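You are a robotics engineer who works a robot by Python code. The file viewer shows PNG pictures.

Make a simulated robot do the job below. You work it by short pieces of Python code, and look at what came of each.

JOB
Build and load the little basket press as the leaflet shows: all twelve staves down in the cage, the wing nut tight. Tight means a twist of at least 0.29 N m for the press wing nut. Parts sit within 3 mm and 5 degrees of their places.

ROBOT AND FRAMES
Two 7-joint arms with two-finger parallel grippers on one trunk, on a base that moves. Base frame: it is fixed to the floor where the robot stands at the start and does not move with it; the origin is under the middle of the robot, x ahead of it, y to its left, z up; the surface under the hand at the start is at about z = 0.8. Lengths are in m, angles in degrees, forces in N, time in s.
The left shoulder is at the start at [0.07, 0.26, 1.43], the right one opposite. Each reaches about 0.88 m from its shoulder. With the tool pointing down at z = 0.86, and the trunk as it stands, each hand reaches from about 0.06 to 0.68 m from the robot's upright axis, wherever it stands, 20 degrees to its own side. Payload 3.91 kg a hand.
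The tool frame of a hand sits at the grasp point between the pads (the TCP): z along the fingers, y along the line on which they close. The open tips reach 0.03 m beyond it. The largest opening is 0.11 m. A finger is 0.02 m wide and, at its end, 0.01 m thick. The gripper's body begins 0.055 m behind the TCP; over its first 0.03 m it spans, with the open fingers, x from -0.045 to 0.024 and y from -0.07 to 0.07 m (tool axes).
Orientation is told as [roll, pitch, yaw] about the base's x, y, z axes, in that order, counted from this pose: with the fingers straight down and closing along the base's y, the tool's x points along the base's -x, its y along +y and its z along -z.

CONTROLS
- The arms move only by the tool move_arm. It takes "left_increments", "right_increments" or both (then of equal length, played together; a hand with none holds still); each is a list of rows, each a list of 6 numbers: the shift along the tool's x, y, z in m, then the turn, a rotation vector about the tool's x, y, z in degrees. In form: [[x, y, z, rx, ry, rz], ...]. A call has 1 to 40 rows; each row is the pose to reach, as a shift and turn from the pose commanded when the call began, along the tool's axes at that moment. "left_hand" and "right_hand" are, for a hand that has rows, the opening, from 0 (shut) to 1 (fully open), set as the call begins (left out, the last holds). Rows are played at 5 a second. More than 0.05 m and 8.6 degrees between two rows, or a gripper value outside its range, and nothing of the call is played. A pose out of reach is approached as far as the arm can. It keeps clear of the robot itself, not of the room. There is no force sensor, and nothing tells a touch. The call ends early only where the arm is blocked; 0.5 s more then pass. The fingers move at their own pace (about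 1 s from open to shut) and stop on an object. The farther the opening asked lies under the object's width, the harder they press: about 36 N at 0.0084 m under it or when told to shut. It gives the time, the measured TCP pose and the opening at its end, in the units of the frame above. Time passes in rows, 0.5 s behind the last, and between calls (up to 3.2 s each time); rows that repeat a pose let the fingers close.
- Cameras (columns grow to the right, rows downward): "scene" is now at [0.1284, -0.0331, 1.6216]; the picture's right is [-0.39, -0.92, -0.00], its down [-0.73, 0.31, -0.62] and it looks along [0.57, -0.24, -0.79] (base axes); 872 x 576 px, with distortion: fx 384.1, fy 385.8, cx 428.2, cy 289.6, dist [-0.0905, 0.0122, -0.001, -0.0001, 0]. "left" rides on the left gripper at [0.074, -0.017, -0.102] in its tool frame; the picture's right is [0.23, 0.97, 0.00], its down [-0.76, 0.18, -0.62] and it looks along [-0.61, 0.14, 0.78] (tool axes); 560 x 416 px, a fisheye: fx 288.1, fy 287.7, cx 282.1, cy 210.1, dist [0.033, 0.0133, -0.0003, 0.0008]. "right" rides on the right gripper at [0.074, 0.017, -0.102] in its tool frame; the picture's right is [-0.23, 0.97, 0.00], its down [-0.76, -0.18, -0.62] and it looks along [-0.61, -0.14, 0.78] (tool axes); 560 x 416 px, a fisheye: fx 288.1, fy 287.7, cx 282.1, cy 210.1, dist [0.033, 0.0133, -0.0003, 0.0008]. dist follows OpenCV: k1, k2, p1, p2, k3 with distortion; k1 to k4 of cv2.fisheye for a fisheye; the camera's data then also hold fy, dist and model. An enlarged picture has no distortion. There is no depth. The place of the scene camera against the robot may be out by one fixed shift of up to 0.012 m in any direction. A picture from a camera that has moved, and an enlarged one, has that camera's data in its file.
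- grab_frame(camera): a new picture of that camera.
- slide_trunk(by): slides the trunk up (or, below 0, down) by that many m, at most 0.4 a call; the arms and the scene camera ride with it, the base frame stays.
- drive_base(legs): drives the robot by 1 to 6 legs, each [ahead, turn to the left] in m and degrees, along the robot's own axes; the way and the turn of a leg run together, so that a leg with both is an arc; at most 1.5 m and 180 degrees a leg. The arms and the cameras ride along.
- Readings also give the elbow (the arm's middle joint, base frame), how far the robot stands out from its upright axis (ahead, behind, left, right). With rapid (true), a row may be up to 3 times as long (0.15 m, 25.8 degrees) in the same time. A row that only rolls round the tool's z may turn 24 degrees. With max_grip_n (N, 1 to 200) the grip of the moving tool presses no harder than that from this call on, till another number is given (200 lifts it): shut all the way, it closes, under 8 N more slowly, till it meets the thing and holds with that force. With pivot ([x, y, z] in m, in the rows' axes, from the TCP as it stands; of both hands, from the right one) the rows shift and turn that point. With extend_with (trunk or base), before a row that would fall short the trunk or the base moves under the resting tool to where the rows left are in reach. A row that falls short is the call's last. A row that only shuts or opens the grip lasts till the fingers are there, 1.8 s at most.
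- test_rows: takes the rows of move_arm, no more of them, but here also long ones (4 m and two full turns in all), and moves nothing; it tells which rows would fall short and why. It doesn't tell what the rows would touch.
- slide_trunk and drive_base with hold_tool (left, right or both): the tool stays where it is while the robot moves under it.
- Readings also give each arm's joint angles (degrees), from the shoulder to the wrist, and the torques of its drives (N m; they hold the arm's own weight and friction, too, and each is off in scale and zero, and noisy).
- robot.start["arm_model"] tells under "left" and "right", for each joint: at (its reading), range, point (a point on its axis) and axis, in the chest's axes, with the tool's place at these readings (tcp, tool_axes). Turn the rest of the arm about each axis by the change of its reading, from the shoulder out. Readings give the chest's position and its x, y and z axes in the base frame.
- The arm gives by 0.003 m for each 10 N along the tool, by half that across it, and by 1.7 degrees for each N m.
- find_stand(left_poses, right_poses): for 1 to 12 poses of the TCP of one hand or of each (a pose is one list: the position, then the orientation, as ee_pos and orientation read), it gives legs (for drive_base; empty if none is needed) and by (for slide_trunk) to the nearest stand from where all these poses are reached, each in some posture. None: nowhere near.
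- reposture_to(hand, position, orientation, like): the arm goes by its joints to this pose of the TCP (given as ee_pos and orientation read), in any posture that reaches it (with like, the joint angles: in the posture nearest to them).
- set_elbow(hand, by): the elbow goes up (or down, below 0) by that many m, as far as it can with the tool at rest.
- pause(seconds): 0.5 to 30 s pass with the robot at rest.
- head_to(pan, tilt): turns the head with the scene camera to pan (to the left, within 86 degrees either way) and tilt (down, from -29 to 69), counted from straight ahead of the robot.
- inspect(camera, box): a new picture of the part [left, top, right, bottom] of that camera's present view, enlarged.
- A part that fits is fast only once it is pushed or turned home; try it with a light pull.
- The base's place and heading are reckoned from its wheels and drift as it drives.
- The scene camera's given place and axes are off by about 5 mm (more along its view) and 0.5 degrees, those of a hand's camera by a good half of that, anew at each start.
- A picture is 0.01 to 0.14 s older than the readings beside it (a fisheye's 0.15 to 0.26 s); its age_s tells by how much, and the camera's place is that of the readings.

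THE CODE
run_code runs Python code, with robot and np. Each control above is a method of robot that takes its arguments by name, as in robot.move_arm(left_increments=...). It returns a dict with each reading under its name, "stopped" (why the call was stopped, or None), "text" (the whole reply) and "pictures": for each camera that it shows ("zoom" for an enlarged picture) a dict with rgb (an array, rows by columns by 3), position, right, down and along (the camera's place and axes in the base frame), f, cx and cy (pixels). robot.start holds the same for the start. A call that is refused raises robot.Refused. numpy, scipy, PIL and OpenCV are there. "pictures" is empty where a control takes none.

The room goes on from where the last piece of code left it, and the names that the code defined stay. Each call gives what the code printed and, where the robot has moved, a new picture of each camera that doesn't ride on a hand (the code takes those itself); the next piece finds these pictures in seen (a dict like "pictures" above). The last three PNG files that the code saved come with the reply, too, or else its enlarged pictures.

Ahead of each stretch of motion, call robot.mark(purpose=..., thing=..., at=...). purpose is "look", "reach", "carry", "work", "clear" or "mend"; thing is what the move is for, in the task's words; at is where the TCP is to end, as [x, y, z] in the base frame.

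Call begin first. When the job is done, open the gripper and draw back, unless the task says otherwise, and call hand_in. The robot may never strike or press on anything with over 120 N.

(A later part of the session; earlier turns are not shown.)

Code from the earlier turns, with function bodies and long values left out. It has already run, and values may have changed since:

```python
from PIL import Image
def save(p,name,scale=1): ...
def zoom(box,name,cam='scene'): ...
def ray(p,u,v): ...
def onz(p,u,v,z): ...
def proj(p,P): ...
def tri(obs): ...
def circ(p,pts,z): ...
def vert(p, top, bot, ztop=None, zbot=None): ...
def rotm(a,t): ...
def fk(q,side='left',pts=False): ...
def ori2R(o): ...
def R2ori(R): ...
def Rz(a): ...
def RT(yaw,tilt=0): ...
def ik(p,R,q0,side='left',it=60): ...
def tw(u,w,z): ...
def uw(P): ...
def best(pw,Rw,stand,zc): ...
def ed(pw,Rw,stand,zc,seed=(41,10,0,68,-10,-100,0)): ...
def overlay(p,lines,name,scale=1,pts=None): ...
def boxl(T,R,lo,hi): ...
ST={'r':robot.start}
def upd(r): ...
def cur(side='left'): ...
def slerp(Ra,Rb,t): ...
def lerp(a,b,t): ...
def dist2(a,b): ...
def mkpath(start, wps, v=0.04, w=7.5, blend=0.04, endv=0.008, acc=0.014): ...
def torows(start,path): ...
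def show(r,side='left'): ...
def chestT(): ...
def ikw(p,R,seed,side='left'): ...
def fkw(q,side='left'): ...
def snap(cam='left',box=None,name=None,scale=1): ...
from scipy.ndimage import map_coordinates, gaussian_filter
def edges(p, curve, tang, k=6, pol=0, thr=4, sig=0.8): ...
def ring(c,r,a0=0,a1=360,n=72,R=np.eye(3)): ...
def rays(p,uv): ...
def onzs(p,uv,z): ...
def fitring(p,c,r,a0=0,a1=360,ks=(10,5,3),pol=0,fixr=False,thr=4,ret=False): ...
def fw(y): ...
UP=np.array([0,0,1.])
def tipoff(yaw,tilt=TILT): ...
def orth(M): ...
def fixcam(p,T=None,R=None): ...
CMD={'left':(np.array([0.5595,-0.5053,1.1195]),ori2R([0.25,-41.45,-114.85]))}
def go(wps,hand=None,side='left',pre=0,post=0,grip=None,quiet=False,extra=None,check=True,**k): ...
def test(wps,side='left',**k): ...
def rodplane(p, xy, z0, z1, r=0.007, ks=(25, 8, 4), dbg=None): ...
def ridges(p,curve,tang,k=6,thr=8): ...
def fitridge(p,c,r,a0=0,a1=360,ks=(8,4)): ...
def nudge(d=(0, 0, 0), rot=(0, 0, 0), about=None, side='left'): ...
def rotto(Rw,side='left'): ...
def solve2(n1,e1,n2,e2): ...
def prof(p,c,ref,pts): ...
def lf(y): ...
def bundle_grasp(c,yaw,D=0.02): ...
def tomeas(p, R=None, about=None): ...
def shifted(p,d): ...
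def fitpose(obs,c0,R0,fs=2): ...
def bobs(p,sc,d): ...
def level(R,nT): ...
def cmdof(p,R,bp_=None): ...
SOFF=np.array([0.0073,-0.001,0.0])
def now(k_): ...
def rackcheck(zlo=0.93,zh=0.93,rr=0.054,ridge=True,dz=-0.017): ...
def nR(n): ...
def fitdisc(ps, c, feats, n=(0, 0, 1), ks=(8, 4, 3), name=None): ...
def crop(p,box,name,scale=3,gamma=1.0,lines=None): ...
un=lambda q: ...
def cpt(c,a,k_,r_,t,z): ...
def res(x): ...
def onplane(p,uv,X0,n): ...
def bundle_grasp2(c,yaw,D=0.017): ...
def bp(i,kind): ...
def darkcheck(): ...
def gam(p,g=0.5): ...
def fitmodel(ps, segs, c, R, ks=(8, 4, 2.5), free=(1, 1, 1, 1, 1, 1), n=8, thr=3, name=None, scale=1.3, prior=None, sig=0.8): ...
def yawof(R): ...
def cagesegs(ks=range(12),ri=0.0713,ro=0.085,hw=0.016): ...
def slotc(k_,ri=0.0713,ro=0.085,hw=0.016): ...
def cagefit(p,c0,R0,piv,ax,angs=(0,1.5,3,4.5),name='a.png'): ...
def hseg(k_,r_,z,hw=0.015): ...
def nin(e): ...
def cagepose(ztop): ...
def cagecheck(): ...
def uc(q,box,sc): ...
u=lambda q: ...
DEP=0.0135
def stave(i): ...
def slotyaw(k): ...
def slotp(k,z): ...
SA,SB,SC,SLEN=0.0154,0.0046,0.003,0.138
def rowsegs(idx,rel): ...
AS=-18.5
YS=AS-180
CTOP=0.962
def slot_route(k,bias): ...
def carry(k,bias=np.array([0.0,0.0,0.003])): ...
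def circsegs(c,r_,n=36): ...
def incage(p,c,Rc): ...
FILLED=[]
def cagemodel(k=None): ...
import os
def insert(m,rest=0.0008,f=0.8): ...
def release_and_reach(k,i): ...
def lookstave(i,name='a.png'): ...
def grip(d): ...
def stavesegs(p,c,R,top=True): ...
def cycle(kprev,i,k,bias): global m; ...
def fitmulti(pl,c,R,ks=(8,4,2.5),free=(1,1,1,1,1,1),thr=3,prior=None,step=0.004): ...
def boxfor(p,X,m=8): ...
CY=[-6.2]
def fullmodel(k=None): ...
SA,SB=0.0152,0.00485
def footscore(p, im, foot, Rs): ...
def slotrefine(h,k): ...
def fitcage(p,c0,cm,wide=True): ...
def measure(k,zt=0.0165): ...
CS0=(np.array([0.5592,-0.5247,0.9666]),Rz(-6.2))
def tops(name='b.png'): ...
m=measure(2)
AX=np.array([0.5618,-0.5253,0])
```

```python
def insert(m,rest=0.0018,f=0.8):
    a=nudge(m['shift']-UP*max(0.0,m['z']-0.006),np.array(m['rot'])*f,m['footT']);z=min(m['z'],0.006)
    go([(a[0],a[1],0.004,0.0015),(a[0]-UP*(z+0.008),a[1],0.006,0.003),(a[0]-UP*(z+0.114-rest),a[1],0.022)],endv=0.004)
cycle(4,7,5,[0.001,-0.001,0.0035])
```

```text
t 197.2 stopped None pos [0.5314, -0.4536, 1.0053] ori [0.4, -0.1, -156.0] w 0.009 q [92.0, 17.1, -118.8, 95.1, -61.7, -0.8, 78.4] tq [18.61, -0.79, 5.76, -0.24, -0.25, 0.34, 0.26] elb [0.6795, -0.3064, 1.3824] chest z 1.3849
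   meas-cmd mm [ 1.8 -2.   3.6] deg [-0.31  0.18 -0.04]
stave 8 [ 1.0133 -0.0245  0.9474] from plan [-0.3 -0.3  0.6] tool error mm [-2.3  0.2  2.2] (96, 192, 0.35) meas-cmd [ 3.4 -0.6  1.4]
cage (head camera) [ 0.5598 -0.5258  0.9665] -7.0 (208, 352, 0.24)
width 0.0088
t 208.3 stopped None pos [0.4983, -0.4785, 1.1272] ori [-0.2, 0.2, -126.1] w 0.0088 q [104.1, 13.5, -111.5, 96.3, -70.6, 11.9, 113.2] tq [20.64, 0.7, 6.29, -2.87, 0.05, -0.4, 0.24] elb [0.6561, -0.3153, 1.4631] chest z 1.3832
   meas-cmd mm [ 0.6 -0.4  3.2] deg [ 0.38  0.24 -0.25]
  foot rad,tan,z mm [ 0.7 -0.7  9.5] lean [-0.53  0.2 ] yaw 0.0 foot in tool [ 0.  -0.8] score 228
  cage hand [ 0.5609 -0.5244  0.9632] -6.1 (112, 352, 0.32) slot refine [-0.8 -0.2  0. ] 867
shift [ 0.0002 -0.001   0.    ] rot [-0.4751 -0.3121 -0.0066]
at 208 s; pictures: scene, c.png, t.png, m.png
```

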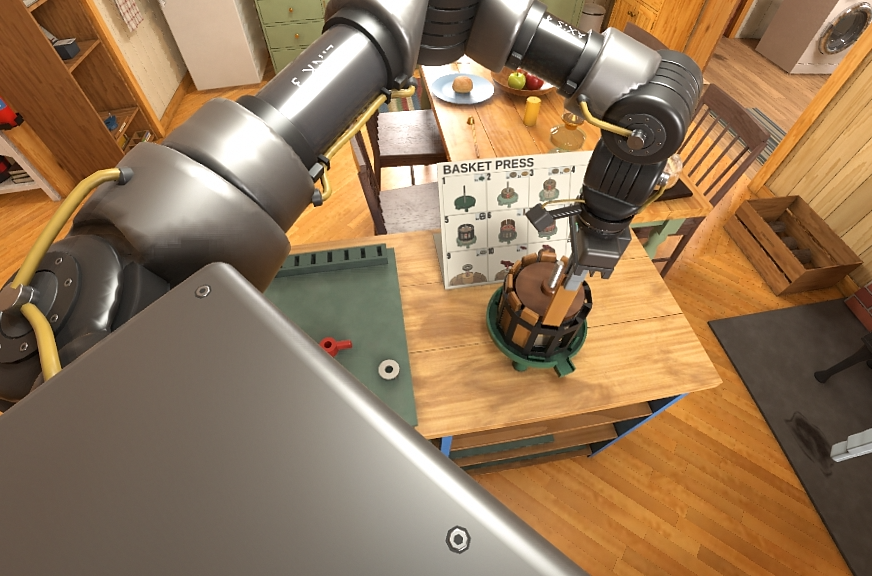

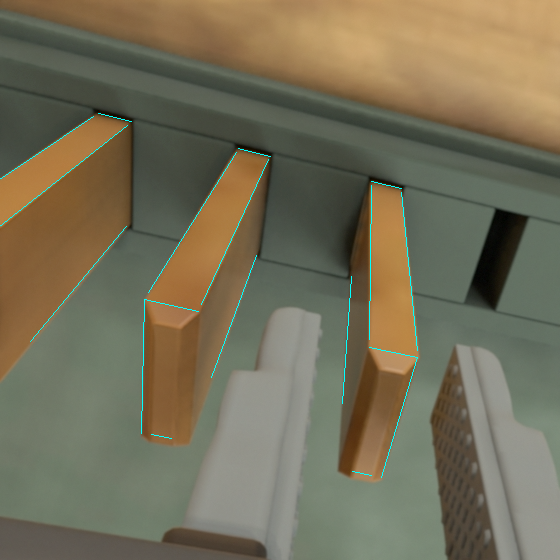

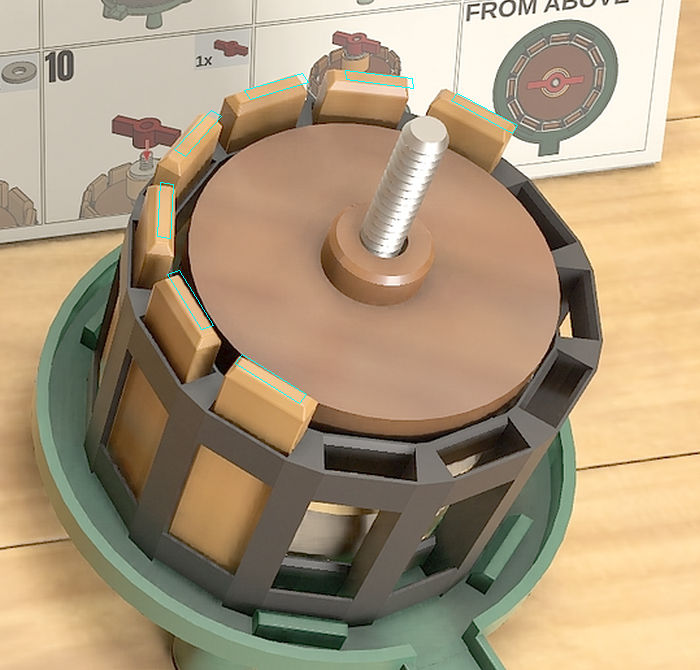

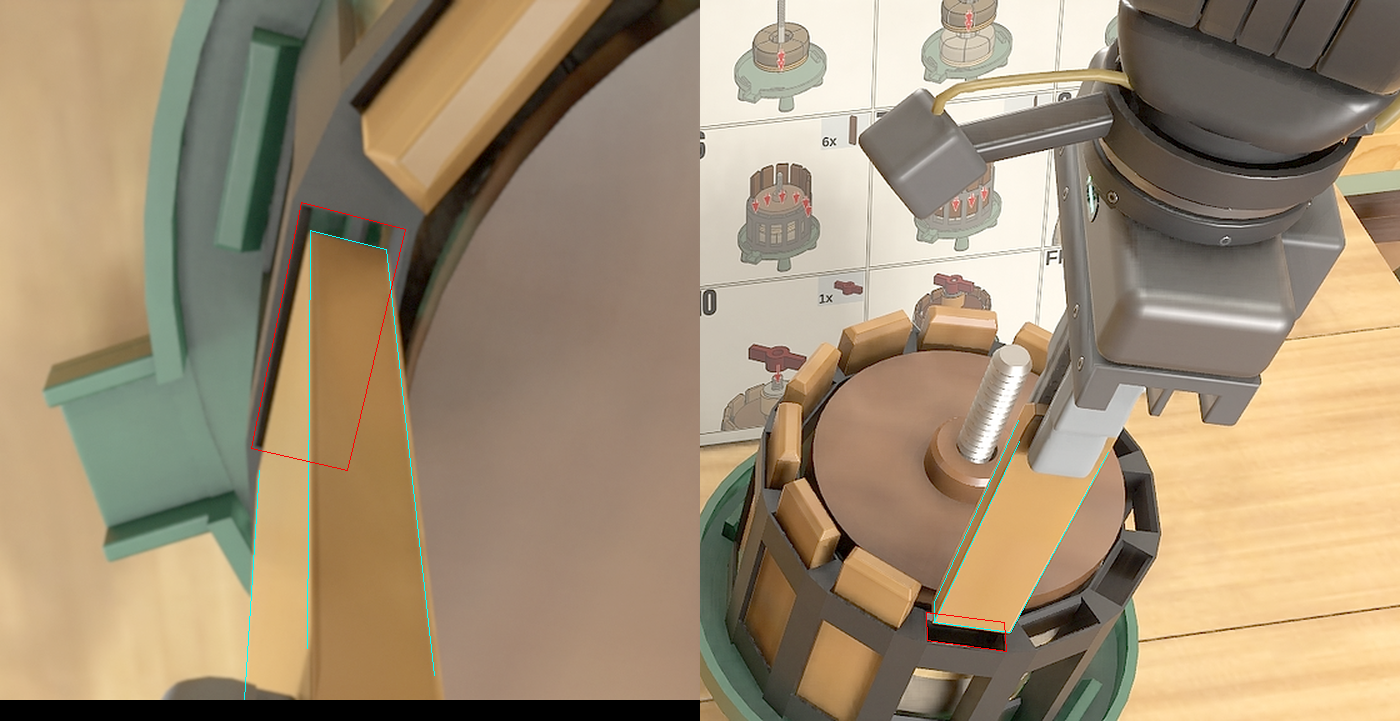

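```python
AX=np.array([0.5612,-0.5247,0]);PB=np.array([0.0018,-0.0003,0.0015])
cycle(5,8,6,[0.001,-0.0005,0.0035])
```

```text
t 210.5 stopped None pos [0.4987, -0.4782, 1.0053] ori [0.7, -0.3, -125.8] w 0.0088 q [90.8, 11.4, -116.8, 89.5, -63.2, 0.3, 109.4] tq [18.29, -1.01, 5.96, 0.14, 0.26, 0.36, 0.25] elb [0.6465, -0.3294, 1.3776] chest z 1.3852
   meas-cmd mm [ 1.5 -0.1  3. ] deg [-0.17  0.06  0.06]
stave 9 [1.0269 0.0156 0.9486] from plan [-0.   0.   1.8] tool error mm [ 0.7 -1.1  0.7] (101, 192, 0.46) meas-cmd [1.1 0.9 2.6]
cage (head camera) [ 0.5603 -0.5259  0.9667] -7.3 (176, 320, 0.23)
width 0.0088
t 222.5 stopped None pos [0.4852, -0.5154, 1.127] ori [-0.1, 0.2, -96.0] w 0.0088 q [104.7, 7.4, -114.9, 86.3, -68.0, 16.3, 140.0] tq [21.16, 1.77, 6.38, -3.09, 0.13, -0.3, 0.38] elb [0.6202, -0.331, 1.4659] chest z 1.3828
   meas-cmd mm [2.7 0.4 3. ] deg [ 0.31  0.28 -0.15]
  foot rad,tan,z mm [-0.7 -2.   9.3] lean [-0.51  0.24] yaw -0.5 foot in tool [ 0.2 -1. ] score 193
  cage hand [ 0.561  -0.524   0.9632] -5.5 (144, 320, 0.38) slot refine [ 1.  -1.8  0. ] 790
shift [-0.0008 -0.0019  0.    ] rot [-0.2858 -0.488   0.4622]
at 223 s; pictures: scene, c.png, t.png, m.png
```

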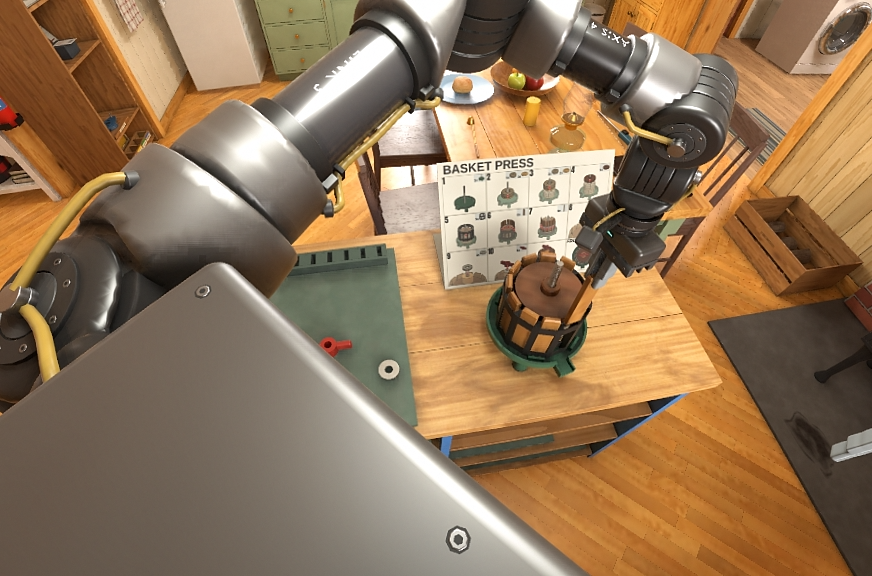

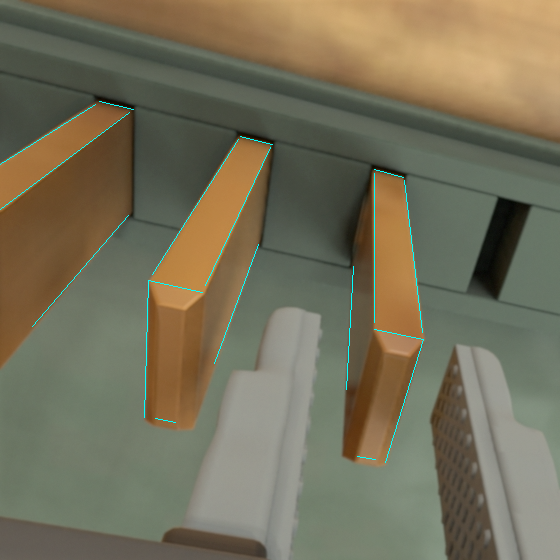

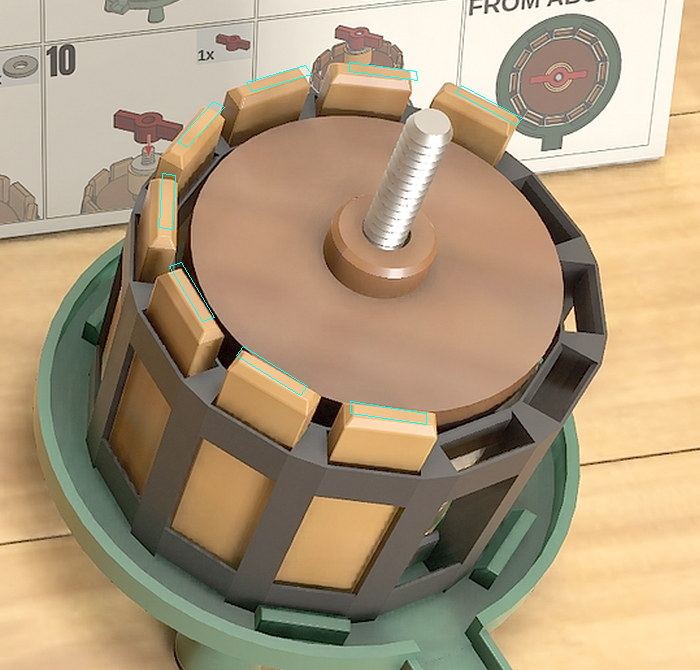

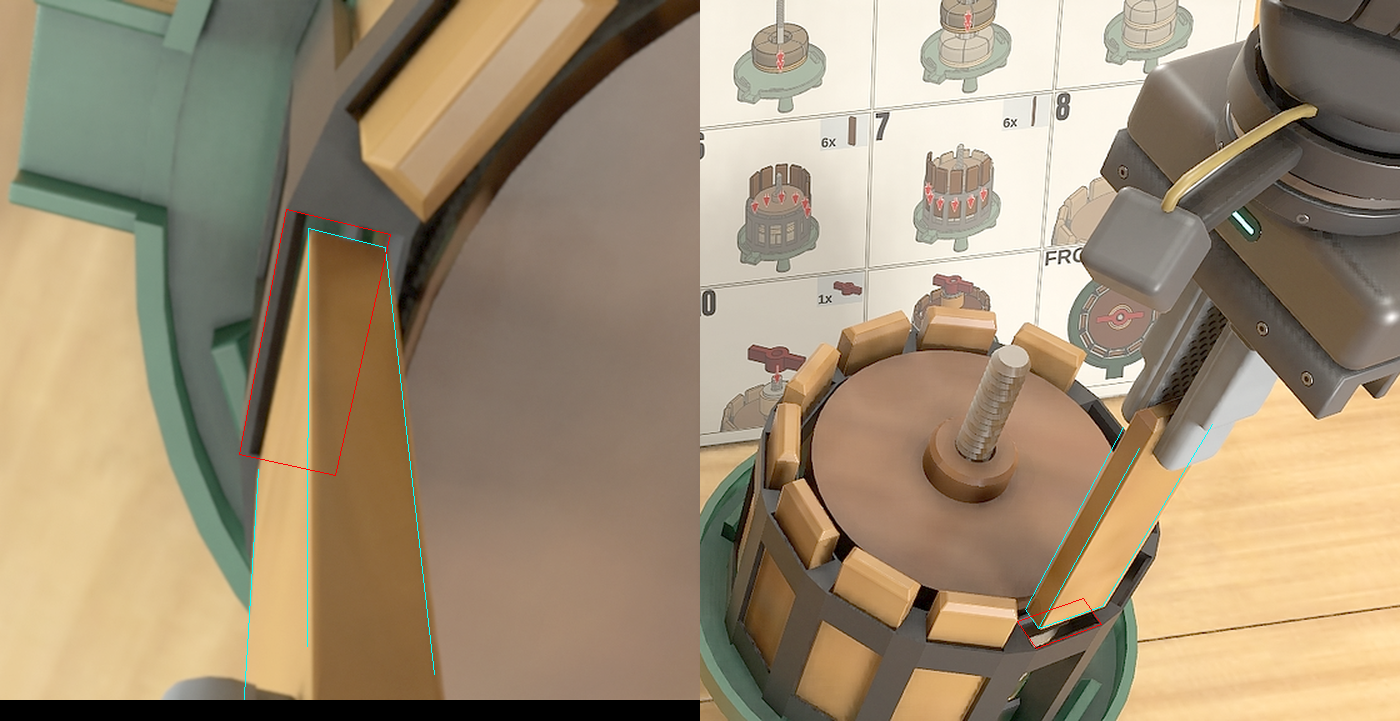

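```python
cycle(6,9,7,[0.0015,0.0,0.003])
```

```text
t 224.7 stopped None pos [0.4834, -0.5166, 1.0047] ori [0.5, -0.3, -95.4] w 0.0088 q [92.5, 4.8, -120.2, 79.6, -61.1, 7.0, 137.9] tq [19.43, -2.03, 6.03, -1.33, 0.16, 0.42, 0.26] elb [0.6102, -0.3488, 1.3819] chest z 1.3809
   meas-cmd mm [2.8 0.4 2.2] deg [-0.02  0.12  0.08]
stave 10 [1.0394 0.0549 0.9485] from plan [-0.8 -0.4  1.7] tool error mm [-0.8 -1.8  0.2] (104, 192, 0.42) meas-cmd [1.8 1.  3. ]
cage (head camera) [ 0.5603 -0.5258  0.9667] -7.0 (158, 288, 0.24)
width 0.0086
t 237.2 stopped None pos [0.4899, -0.5554, 1.1304] ori [0.1, -0.1, 114.0] w 0.0086 q [105.1, 2.7, -118.3, 74.0, -67.1, 22.2, -16.9] tq [21.78, 2.23, 5.55, -3.52, 0.01, -0.35, 0.39] elb [0.5951, -0.3427, 1.464] chest z 1.3783
   meas-cmd mm [1.7 0.9 5.9] deg [ 0.15  0.33 -0.15]
  foot rad,tan,z mm [-1.5 -4.3 12.7] lean [0.11 0.05] yaw 0.2 foot in tool [ 0.3 -0.5] score 214
  cage hand [ 0.562  -0.5284  0.9632] -6.2 (113, 288, 0.39) slot refine [1.2 0.2 0. ] 943
shift [ 0.0004 -0.0046  0.    ] rot [-0.0896  0.0779 -0.23  ]
at 237 s; pictures: scene, c.png, t.png, m.png
```

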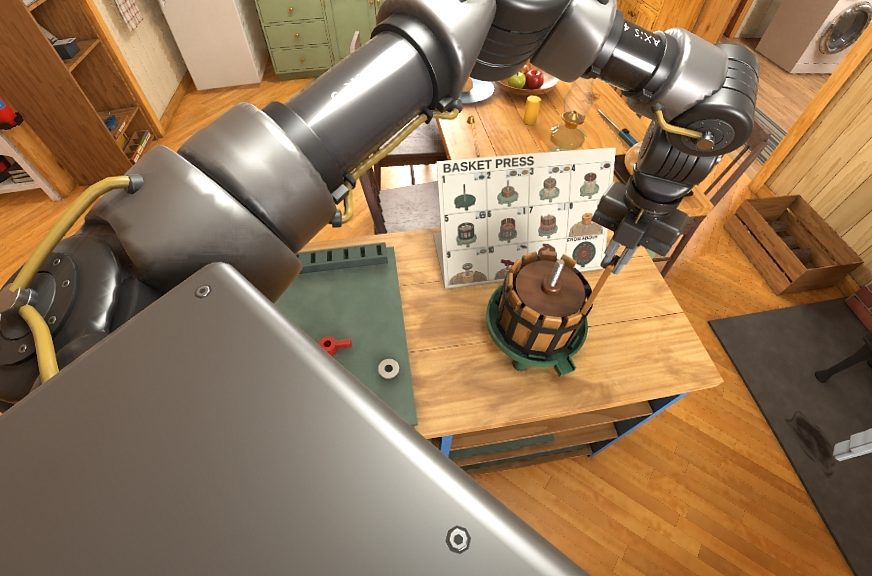

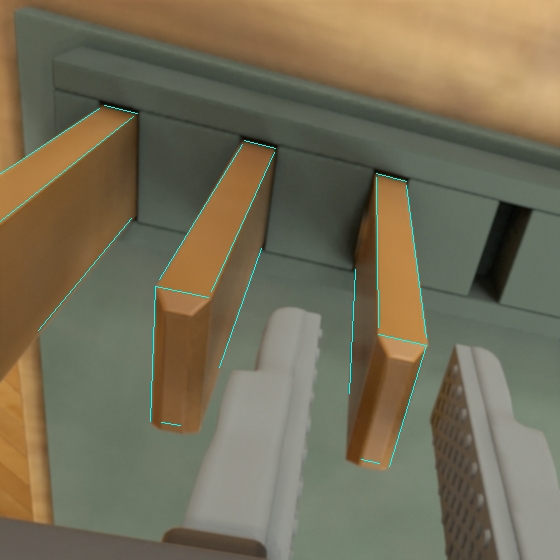

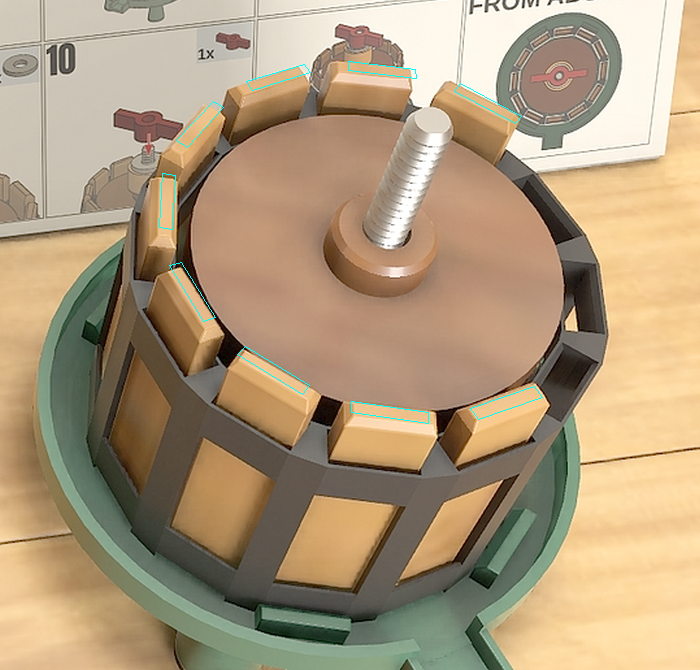

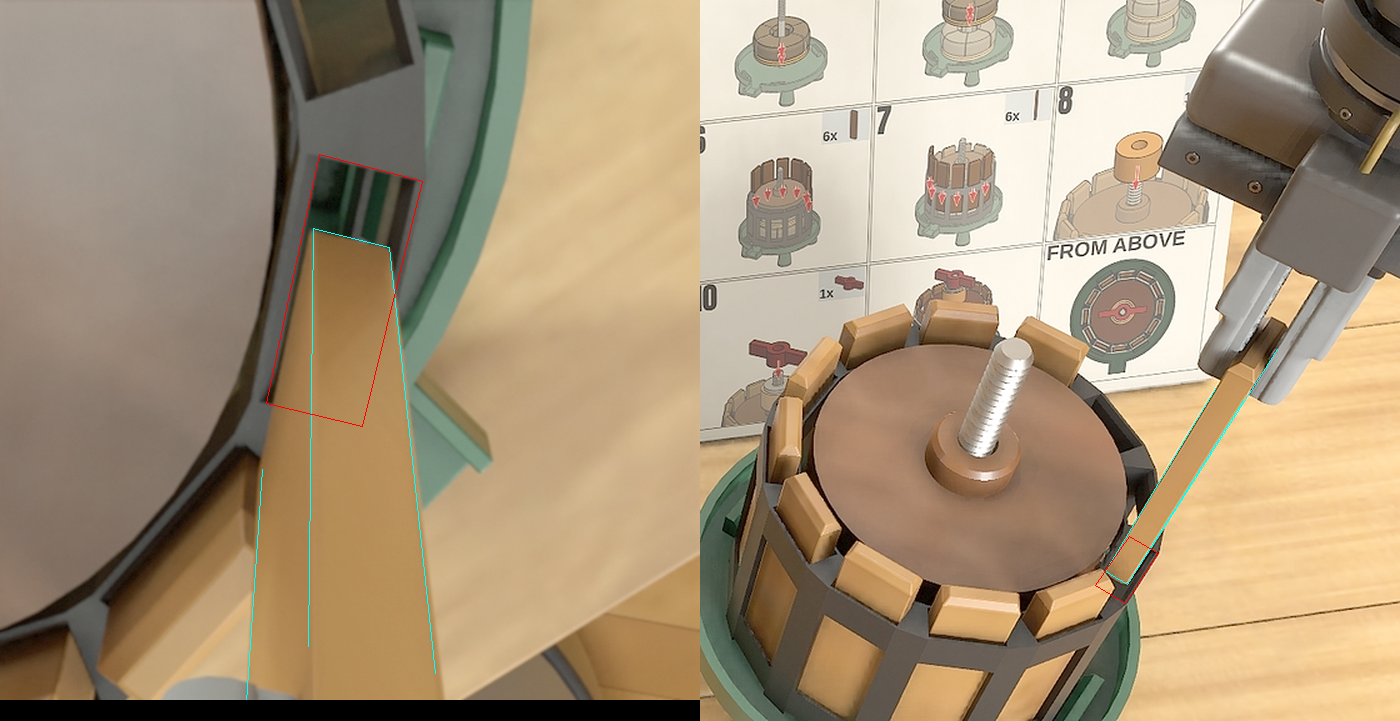

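```python
go([nudge(m['shift']-UP*0.005,np.array(m['rot'])*0.8,m['footT'])],v=0.005,quiet=True)
AX=np.array([0.562,-0.5275,0]);m=measure(7);print(m['shift'])
```

```text
foot rad,tan,z mm [ 1.2 -1.   5.6] lean [0.11 0.05] yaw 0.0 foot in tool [ 0.3 -0.5] score 212
  cage hand [ 0.5624 -0.5264  0.9632] -5.9 (181, 288, 0.37) slot refine [ 0.  -0.8  0. ] 1122
[ 0.0015 -0.0004  0.    ]
at 238 s; pictures: scene, m.png
```

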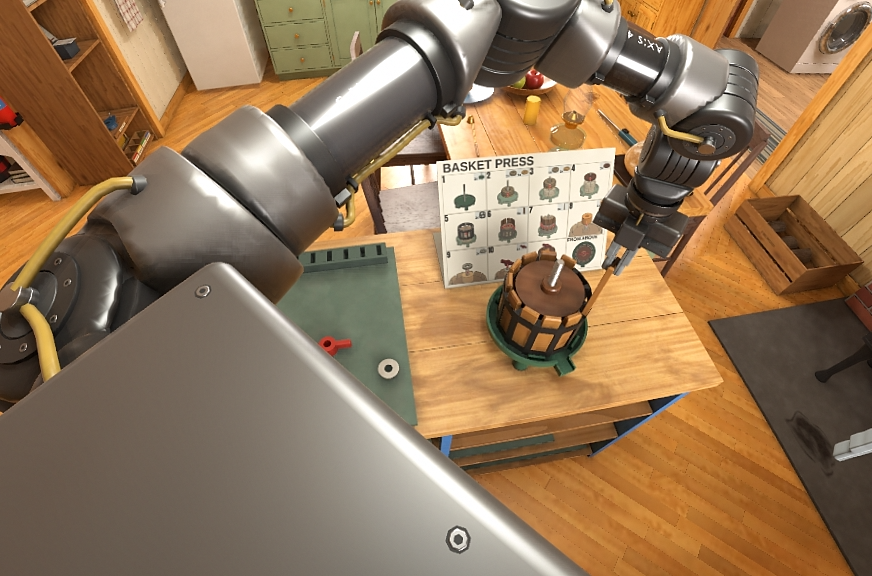

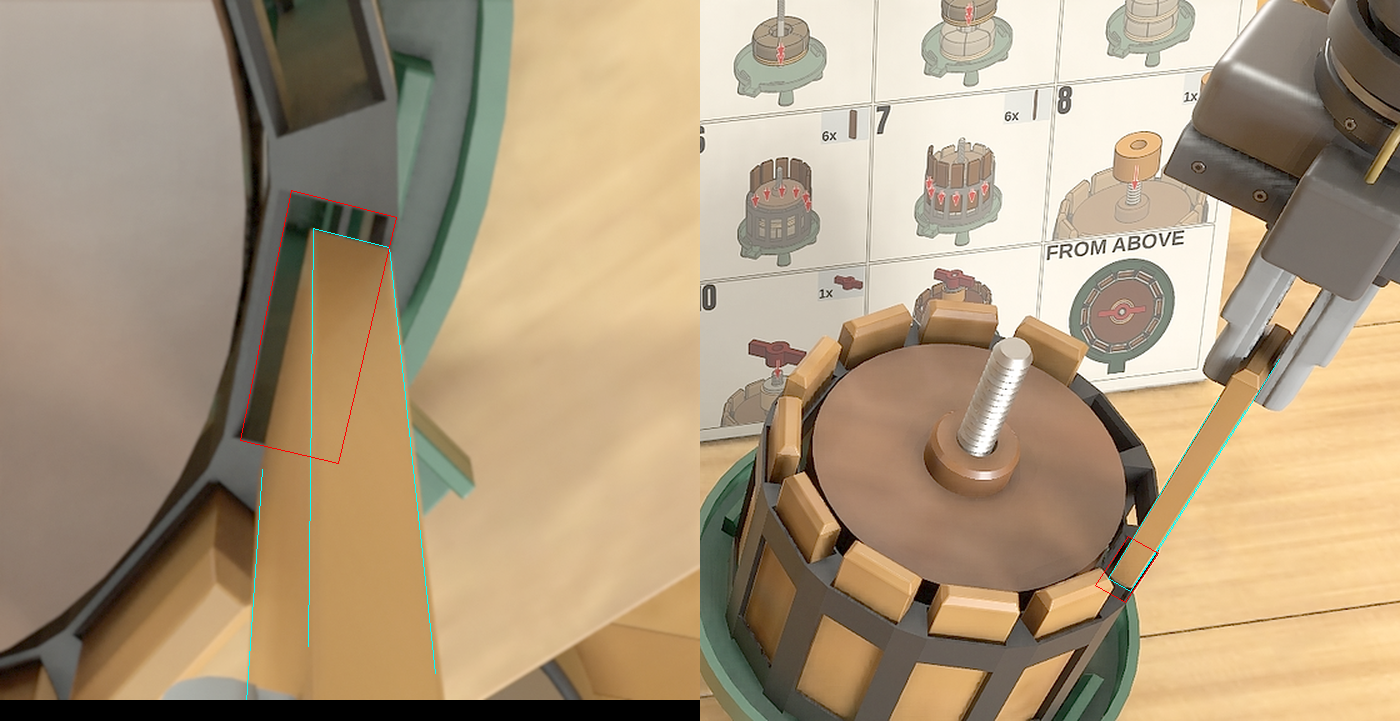

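```python
import inspect as _i
HOV=0.030
def slot_route(k,bias):
    y=slotyaw(k);hv=cmdof(slotp(k,CTOP+HOV+0.1535),RT(y,0),bias);hi=hv[0]+UP*(0.038-HOV+0.006)
    ang=(-6.2+30*k-38+180)%360-180;W=[]
    if abs(ang)>112:
        a=38+np.sign(ang)*(abs(ang)-62);W.append((AX+0.088*fw(a)+UP*hi[2],RT(y+0.12*(YS-y),0),None,0.05))
    return W+[(hi,hv[1],None,0.012),(hv[0],hv[1],0.012)]
print(SA,SB,SLEN,CTOP)
cycle(7,10,8,[0.0015,0.0005,0.004])
```

```text
0.0152 0.00485 0.138 0.962
t 240.0 stopped None pos [0.492, -0.5589, 1.0064] ori [-0.1, 0.1, 113.6] w 0.0086 q [93.0, -0.7, -124.9, 65.6, -58.6, 16.4, -19.1] tq [22.49, -1.6, 5.81, -3.48, 0.95, -0.34, 0.27] elb [0.5773, -0.3618, 1.3768] chest z 1.3753
   meas-cmd mm [1.7 1.9 4.7] deg [ 0.19 -0.06 -0.33]
stave 11 [1.0559 0.094  0.9509] from plan [ 2.4 -1.2  4.1] tool error mm [ 1.7 -1.3  2.9] (66, 128, 0.31) meas-cmd [ 2.4 -0.2  2.7]
cage (head camera) [ 0.5603 -0.526   0.9663] -5.9 (143, 256, 0.2)
width 0.0089
t 253.8 stopped None pos [0.5156, -0.5896, 1.1456] ori [0.0, -0.2, 143.9] w 0.0089 q [104.5, -1.1, -119.5, 57.9, -71.9, 28.0, 0.7] tq [22.92, 2.0, 4.25, -4.41, 0.08, -0.37, 0.31] elb [0.568, -0.3565, 1.4543] chest z 1.374
   meas-cmd mm [1.3 1.5 4.1] deg [ 0.22  0.36 -0.25]
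  foot rad,tan,z mm [ 2.2 -4.7 27.9] lean [0.09 0.55] yaw -0.5 foot in tool [-2.1 -0.2] score 209
  cage hand [ 0.5642 -0.5252  0.9632] -5.6 (126, 256, 0.53) slot refine [-1.2 -1.2  0. ] 1042
shift [ 0.0051 -0.001   0.    ] rot [-0.3904 -0.3945  0.5433]
at 254 s; pictures: scene, c.png, t.png, m.png
```

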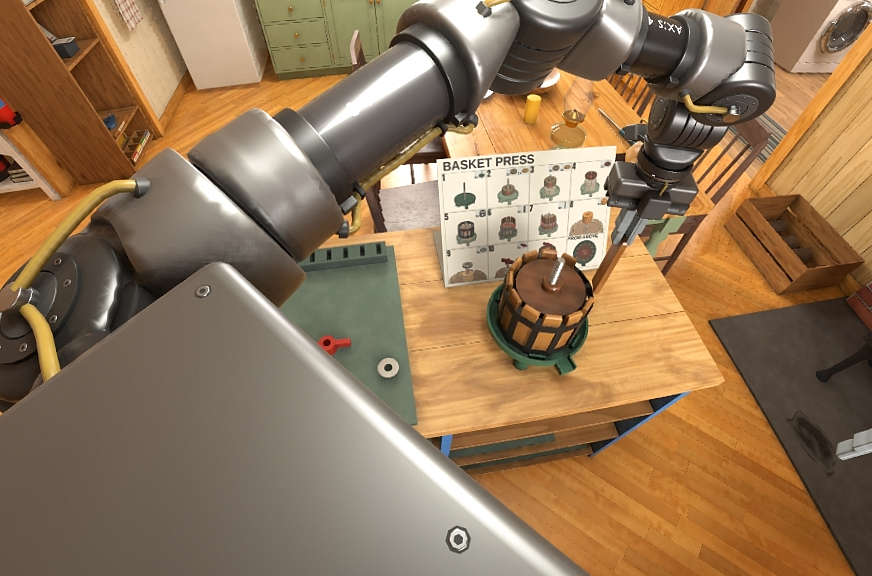

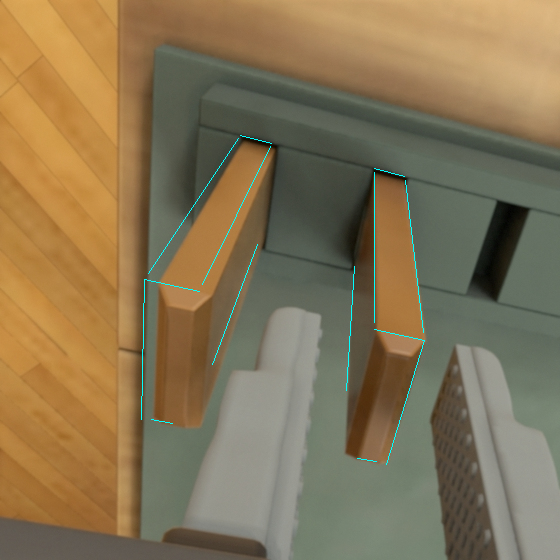

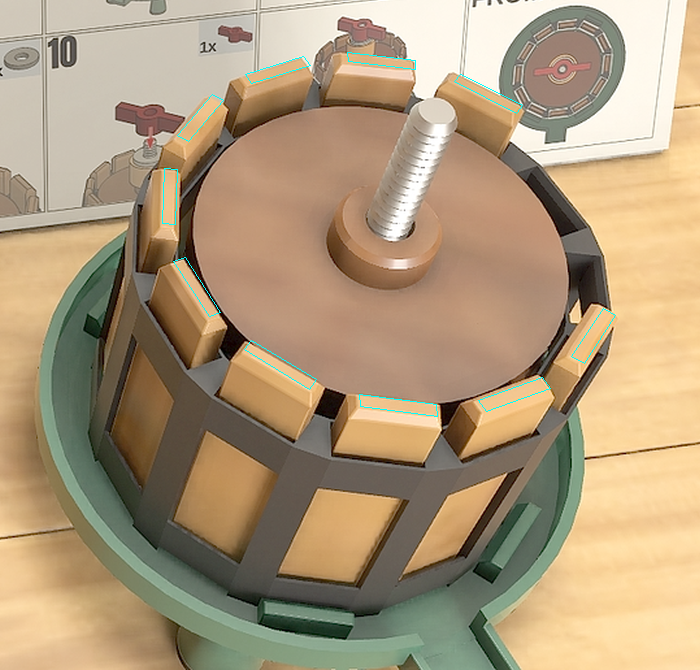

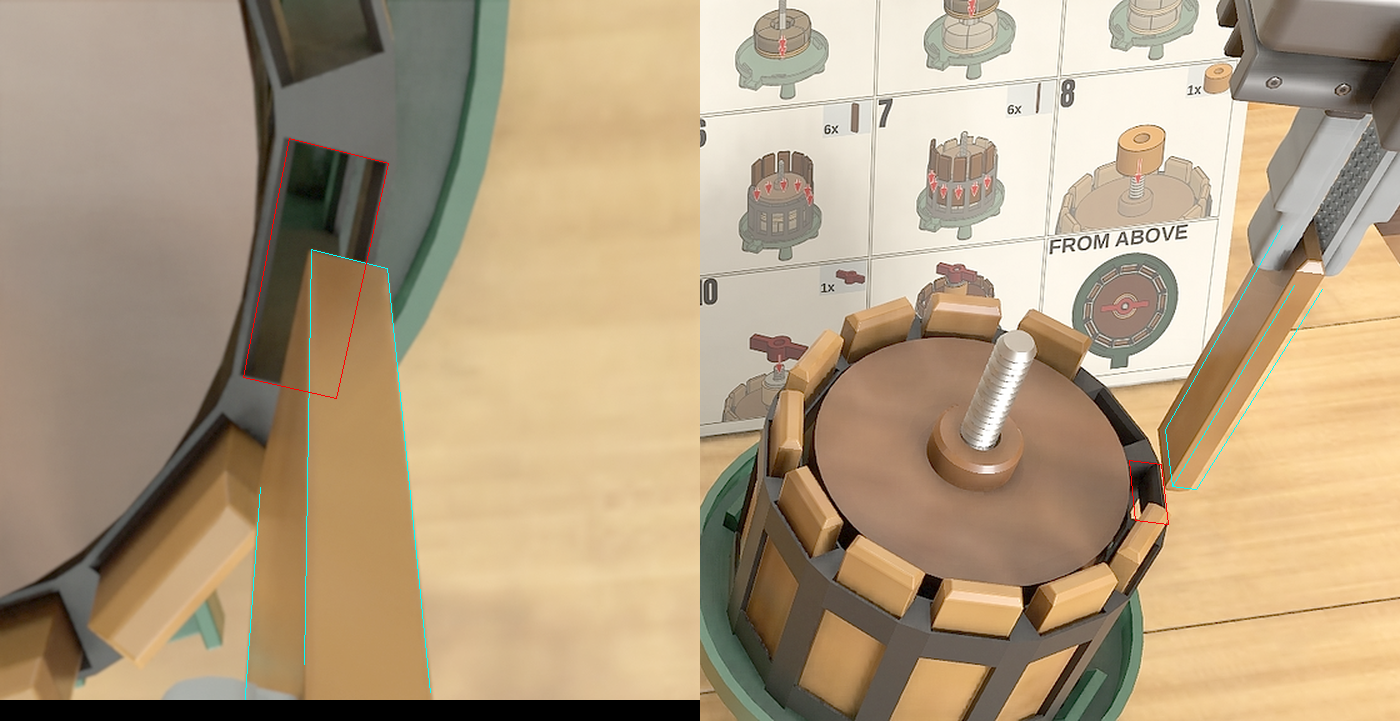

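```python
def closer(m,zz=0.007):
    a=nudge(m['shift'],np.array(m['rot'])*0.8,m['footT'])
    go([(a[0]-UP*0.005,a[1],0.006,0.003),(a[0]-UP*(m['z']-zz),a[1],0.008)],endv=0.005)
closer(m);m=measure(8);print('shift',m['shift'],'rot',m['rot'])
```

```text
t 255.1 stopped None pos [0.5203, -0.5897, 1.1242] ori [0.1, 0.3, 144.4] w 0.0089 q [102.3, -0.7, -119.7, 57.9, -70.5, 25.8, 1.4] tq [23.47, 0.62, 4.32, -4.31, -0.13, -0.31, 0.27] elb [0.5743, -0.3582, 1.4408] chest z 1.374
   meas-cmd mm [1.7 1.5 3.6] deg [ 0.15  0.33 -0.19]
  foot rad,tan,z mm [-1.2  0.7  6.5] lean [-0.02  0.03] yaw 0.2 foot in tool [-2.  -0.2] score 201
  cage hand [ 0.5637 -0.5262  0.9632] -5.8 (105, 256, 0.5) slot refine [-1.2 -0.8  0. ] 614
shift [-0.0013 -0.0006  0.    ] rot [-0.0049 -0.036  -0.1911]
at 255 s; pictures: scene, m.png
```

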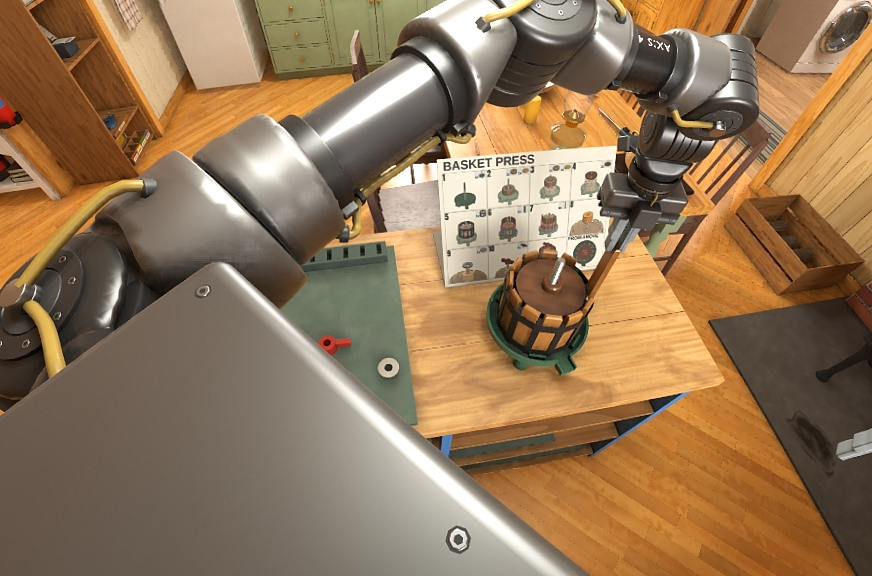

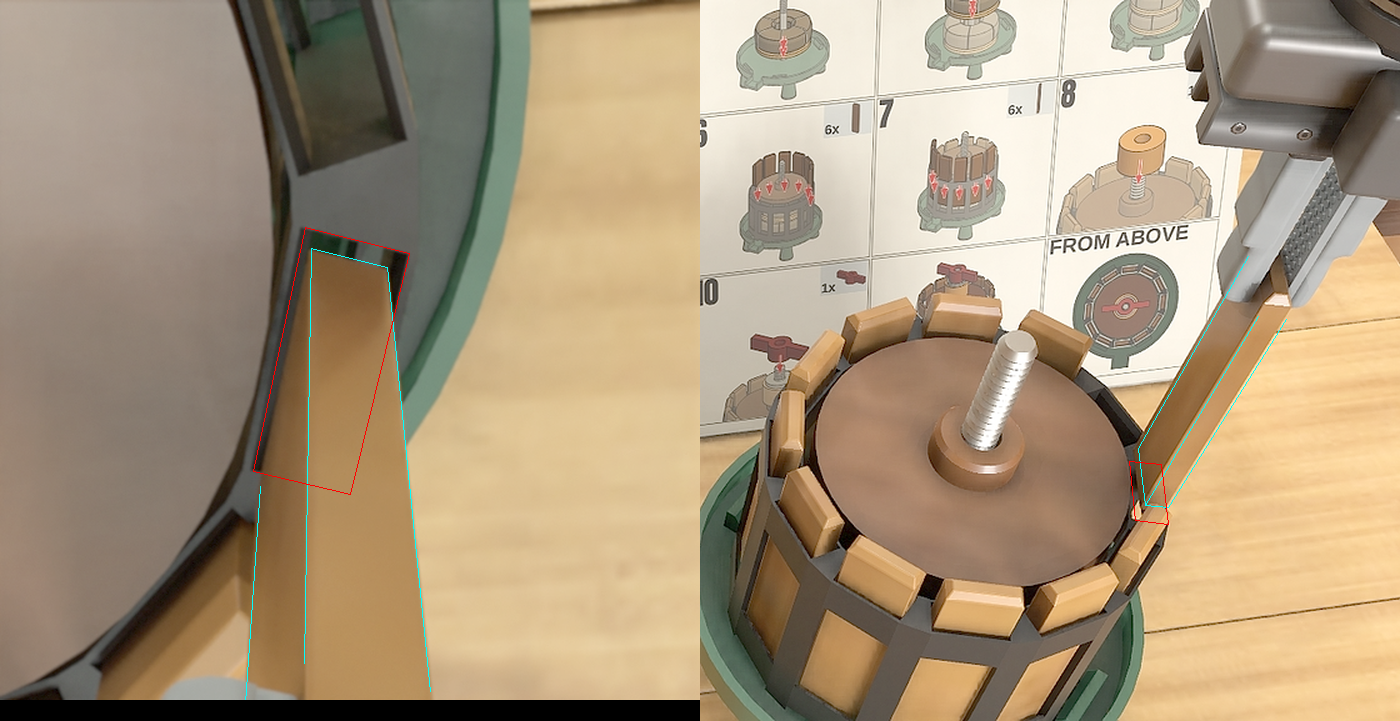

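```python
cycle(8,11,9,[-0.0003,0.001,0.004])
```

```text
t 257.1 stopped None pos [0.5181, -0.5905, 1.0061] ori [-0.1, 0.3, 144.4] w 0.0089 q [89.7, -3.5, -123.7, 49.3, -63.1, 20.5, -0.5] tq [22.33, -0.45, 4.37, -2.75, 0.14, -0.05, 0.39] elb [0.5577, -0.3648, 1.3554] chest z 1.3741
   meas-cmd mm [0.9 1.3 4.2] deg [ 0.32  0.24 -0.03]
stave 12 [1.0703 0.1341 0.9552] from plan [ 3.4 -0.9  8.4] tool error mm [ 4.4 -1.9  5.2] (60, 64, 0.32) meas-cmd [0.8 0.7 4.7]
cage (head camera) [ 0.5603 -0.526   0.9664] -5.9 (141, 224, 0.19)
Traceback (most recent call last):
  File "code101", line 1, in <module>
    cycle(8,11,9,[-0.0003,0.001,0.004])
    ~~~~~^^^^^^^^^^^^^^^^^^^^^^^^^^^^^^
  File "code83", line 11, in cycle
    assert np.linalg.norm(d)<0.007
           ^^^^^^^^^^^^^^^^^^^^^^^
AssertionError
at 264 s; pictures: scene, c.png, t.png
```

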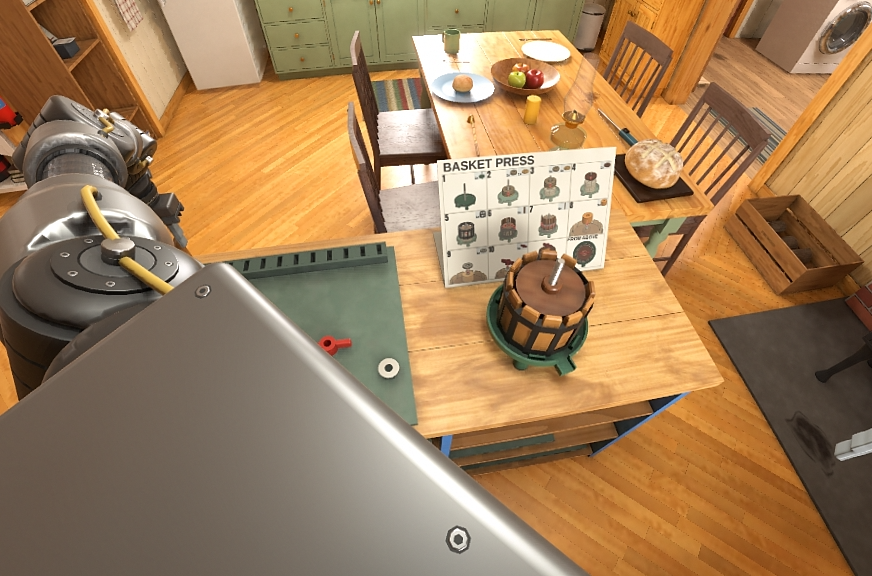

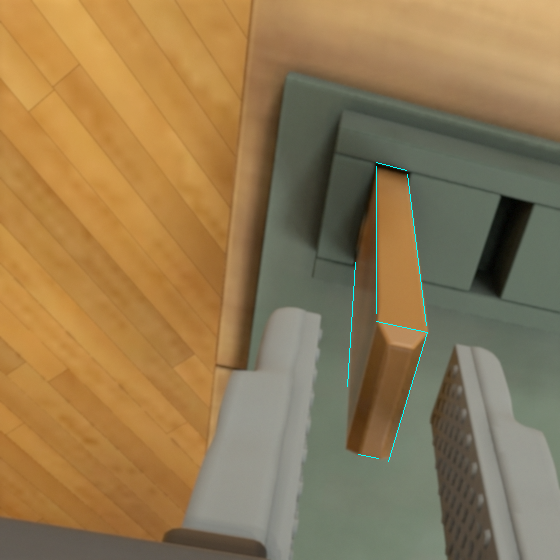

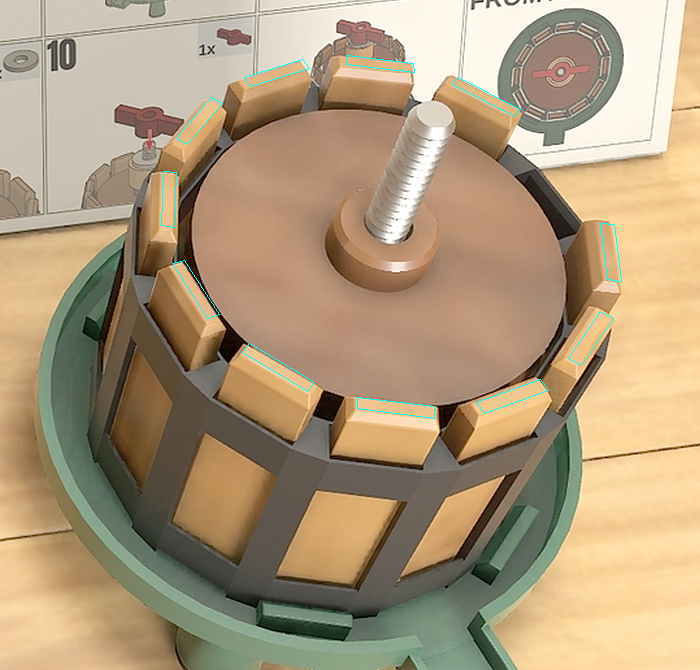

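```python
T,R=cur();h=gam(fixcam(snap('left',[150,45,350,235])),0.8);y=0;sg=-1
S=[((SA,y+SB,-0.006),(SA,y+SB,-0.11)),((SA,y-SB,-0.006),(SA,y-SB,-0.11)),((-SA,y-SB*sg,-0.03),(-SA,y-SB*sg,-0.11))]+[((SA,y+SB,-SC),(SA,y-SB,-SC))]*2+[((SA,y+SB,-0.1143),(SA,y-SB,-0.1143))]*2+[((-SA+0.0025,y+0.002,0),(-SA+0.0025,y-0.002,0))]*2+[((SA,y+SB*sg,-SC),(-SA,y+SB*sg,-SC))]
c,Rr,e=fitmulti([(h,S)],np.array([1.0685,0.1347,0.951]),Rz(AS),ks=(7,4,2.5),free=(1,1,0,0,0,0),step=0.008)
d=c+UP*(0.03-DEP)-T;print(c,e,d)
assert np.linalg.norm(d)<0.005
grip(d);carry(9,np.array([-0.0003,0.001,0.004]));m=measure(9);print('shift',m['shift'],'rot',m['rot'])
```

```text
[1.0682 0.1341 0.951 ] (54, 64, 0.45) [ 0.0023 -0.0019  0.001 ]
width 0.0086
Traceback (most recent call last):
  File "code102", line 7, in <module>
    grip(d);carry(9,np.array([-0.0003,0.001,0.004]));m=measure(9);print('shift',m['shift'],'rot',m['rot'])
            ~~~~~^^^^^^^^^^^^^^^^^^^^^^^^^^^^^^^^^^^
  File "code78", line 13, in carry
    go([(T+0.055*UP,R,0.03,0.022),(mid,RT(YS+0.45*(y-YS),0),None,0.07)]+slot_route(k,bias),v=0.042)
    ~~^^^^^^^^^^^^^^^^^^^^^^^^^^^^^^^^^^^^^^^^^^^^^^^^^^^^^^^^^^^^^^^^^^^^^^^^^^^^^^^^^^^^^^^^^^^^^
  File "code25", line 11, in go
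    if 'every row is in reach' not in t: raise RuntimeError('not moved: '+t)
                                         ^^^^^^^^^^^^^^^^^^^^^^^^^^^^^^^^^^^
RuntimeError: not moved: left hand would fall short: row 19, 20, 21, 22, 23, 24, 25, 26 (row 19: joint 1, 2 at its end (1 is at the shoulder); short by 0.007 m and 0.0 degrees; another posture of the arm reaches the last pose; with extend_with the robot looks for a place from which the rows are in reach)
at 265 s; pictures: scene, 447_zoom.png
```

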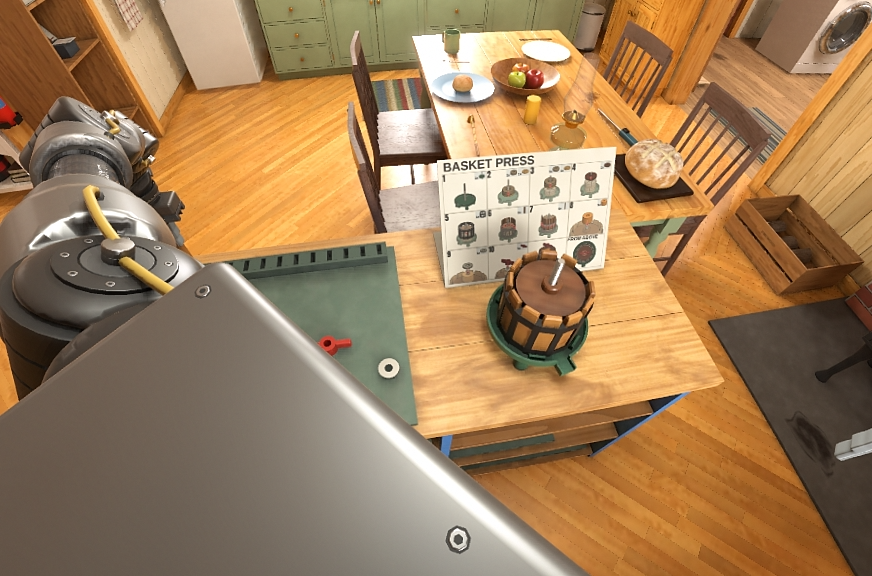

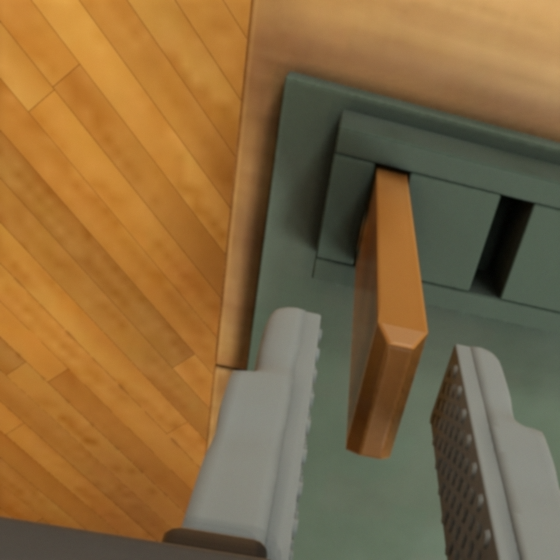

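```python
print(ST['r']['text'][:1500])
T,R=CMD['left'];k=9;y=slotyaw(k);t=uw(T);bias=np.array([-0.0003,0.001,0.004])
hv=cmdof(slotp(k,CTOP+HOV+0.1535),RT(y,0),bias);hi=hv[0]+UP*0.014
mid=tw(0.86,-0.05+0.25*max(0,t[1]-0.1),1.135)
print(mid,hv[0],YS)
for nm,W in dict(
  near=[(AX+0.085*fw(150)+UP*hi[2],RT(y+0.2*(YS-y),0),None,0.04),(AX+0.07*fw(215)+UP*hi[2],RT(y+0.05*(YS-y),0),None,0.03)],
  near2=[(AX+0.06*fw(165)+UP*hi[2],RT(y+0.12*(YS-y),0),None,0.04)],
  far2=[(AX+0.055*fw(-10)+UP*hi[2],RT(y+0.12*(YS-y),0),None,0.04)]).items():
    wp=[(T+0.055*UP,R,0.03,0.022),(mid,RT(YS+0.45*(y-YS),0),None,0.07)]+W+[(hi,hv[1],None,0.012),(hv[0],hv[1],0.012),(hv[0]-0.14*UP,hv[1])]
    print(nm);print(test(wp))
```

```text
time_s: 264.8
left_ee_pos: [1.0694, 0.1344, 0.9684]
left_orientation: [0.0, 0.1, 161.5]
left_width: 0.0086
left_joint angles: [56.8, 80.8, -118.8, 32.0, -41.3, 44.1, -67.7]
left_joint torques: [3.64, 16.02, 0.45, -6.11, -0.03, -0.35, 0.29]
left_elbow: [0.8243, 0.0837, 1.3183]
right_ee_pos: [0.062, -0.6513, 1.1216]
right_orientation: [0.0, -0.1, -67.1]
right_width: 0.11
right_joint angles: [98.8, 47.5, -101.9, 101.1, -83.6, 4.8, 143.2]
right_joint torques: [18.87, -1.83, 6.55, 1.99, 0.03, -0.12, -0.41]
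right_elbow: [-0.1529, -0.5572, 1.4128]
left joints allow a turn about the tool's z of: [110.0, -250.0]
trunk travel left (down, up): [-0.885, 0.055]
robot x, y, heading: [0.1911, -0.0305, -67.1]
stands out: [0.569, 0.284, 0.967, 0.594]
chest position: [0.1908, -0.037, 1.3784]
chest axes: [[0.3883, -0.9215, 0.0], [0.9215, 0.3883, -0.0002], [0.0002, 0.0001, 1.0]]
head pan, tilt: [40.0, 54.0]
[ 0.8259 -0.2442  1.135 ] [ 0.5539 -0.6062  1.1415] -198.5
near
34 left hand would fall short: row 21, 22, 23, 24, 25, 26, 27, 28, 29, 30, 31, 32, 33, 34 (row 21: joint 1, 2 at its end (1 is at the shoulder); short by 0.019 m and 0.0 degrees; another posture of the arm reaches the last pose; with extend_with the robot looks for a place from which the rows are in reach)
None
near2
33 left hand would fall short: row 21, 22, 23, 24, 25, 26, 27, 28, 29, 30, 31, 32, 33 (row 21: joint 1, 2 at its end (1 is at the shoulder); short by 0.027 m and 0.0 degrees; another posture of the arm reaches the last pose; with extend_with the robot looks for a place from which the rows are in reach)
None
far2
32 left hand would fall short: row 21, 22, 23, 24, 25, 26, 27, 28, 29, 30, 31, 32 (row 21: joint 1, 2 at its end (1 is at the shoulder); short by 0.034 m and 1.0 degrees; another posture of the arm reaches the last pose; with extend_with the robot looks for a place from which the rows are in reach)
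None
at 265 s; pictures: scene
```

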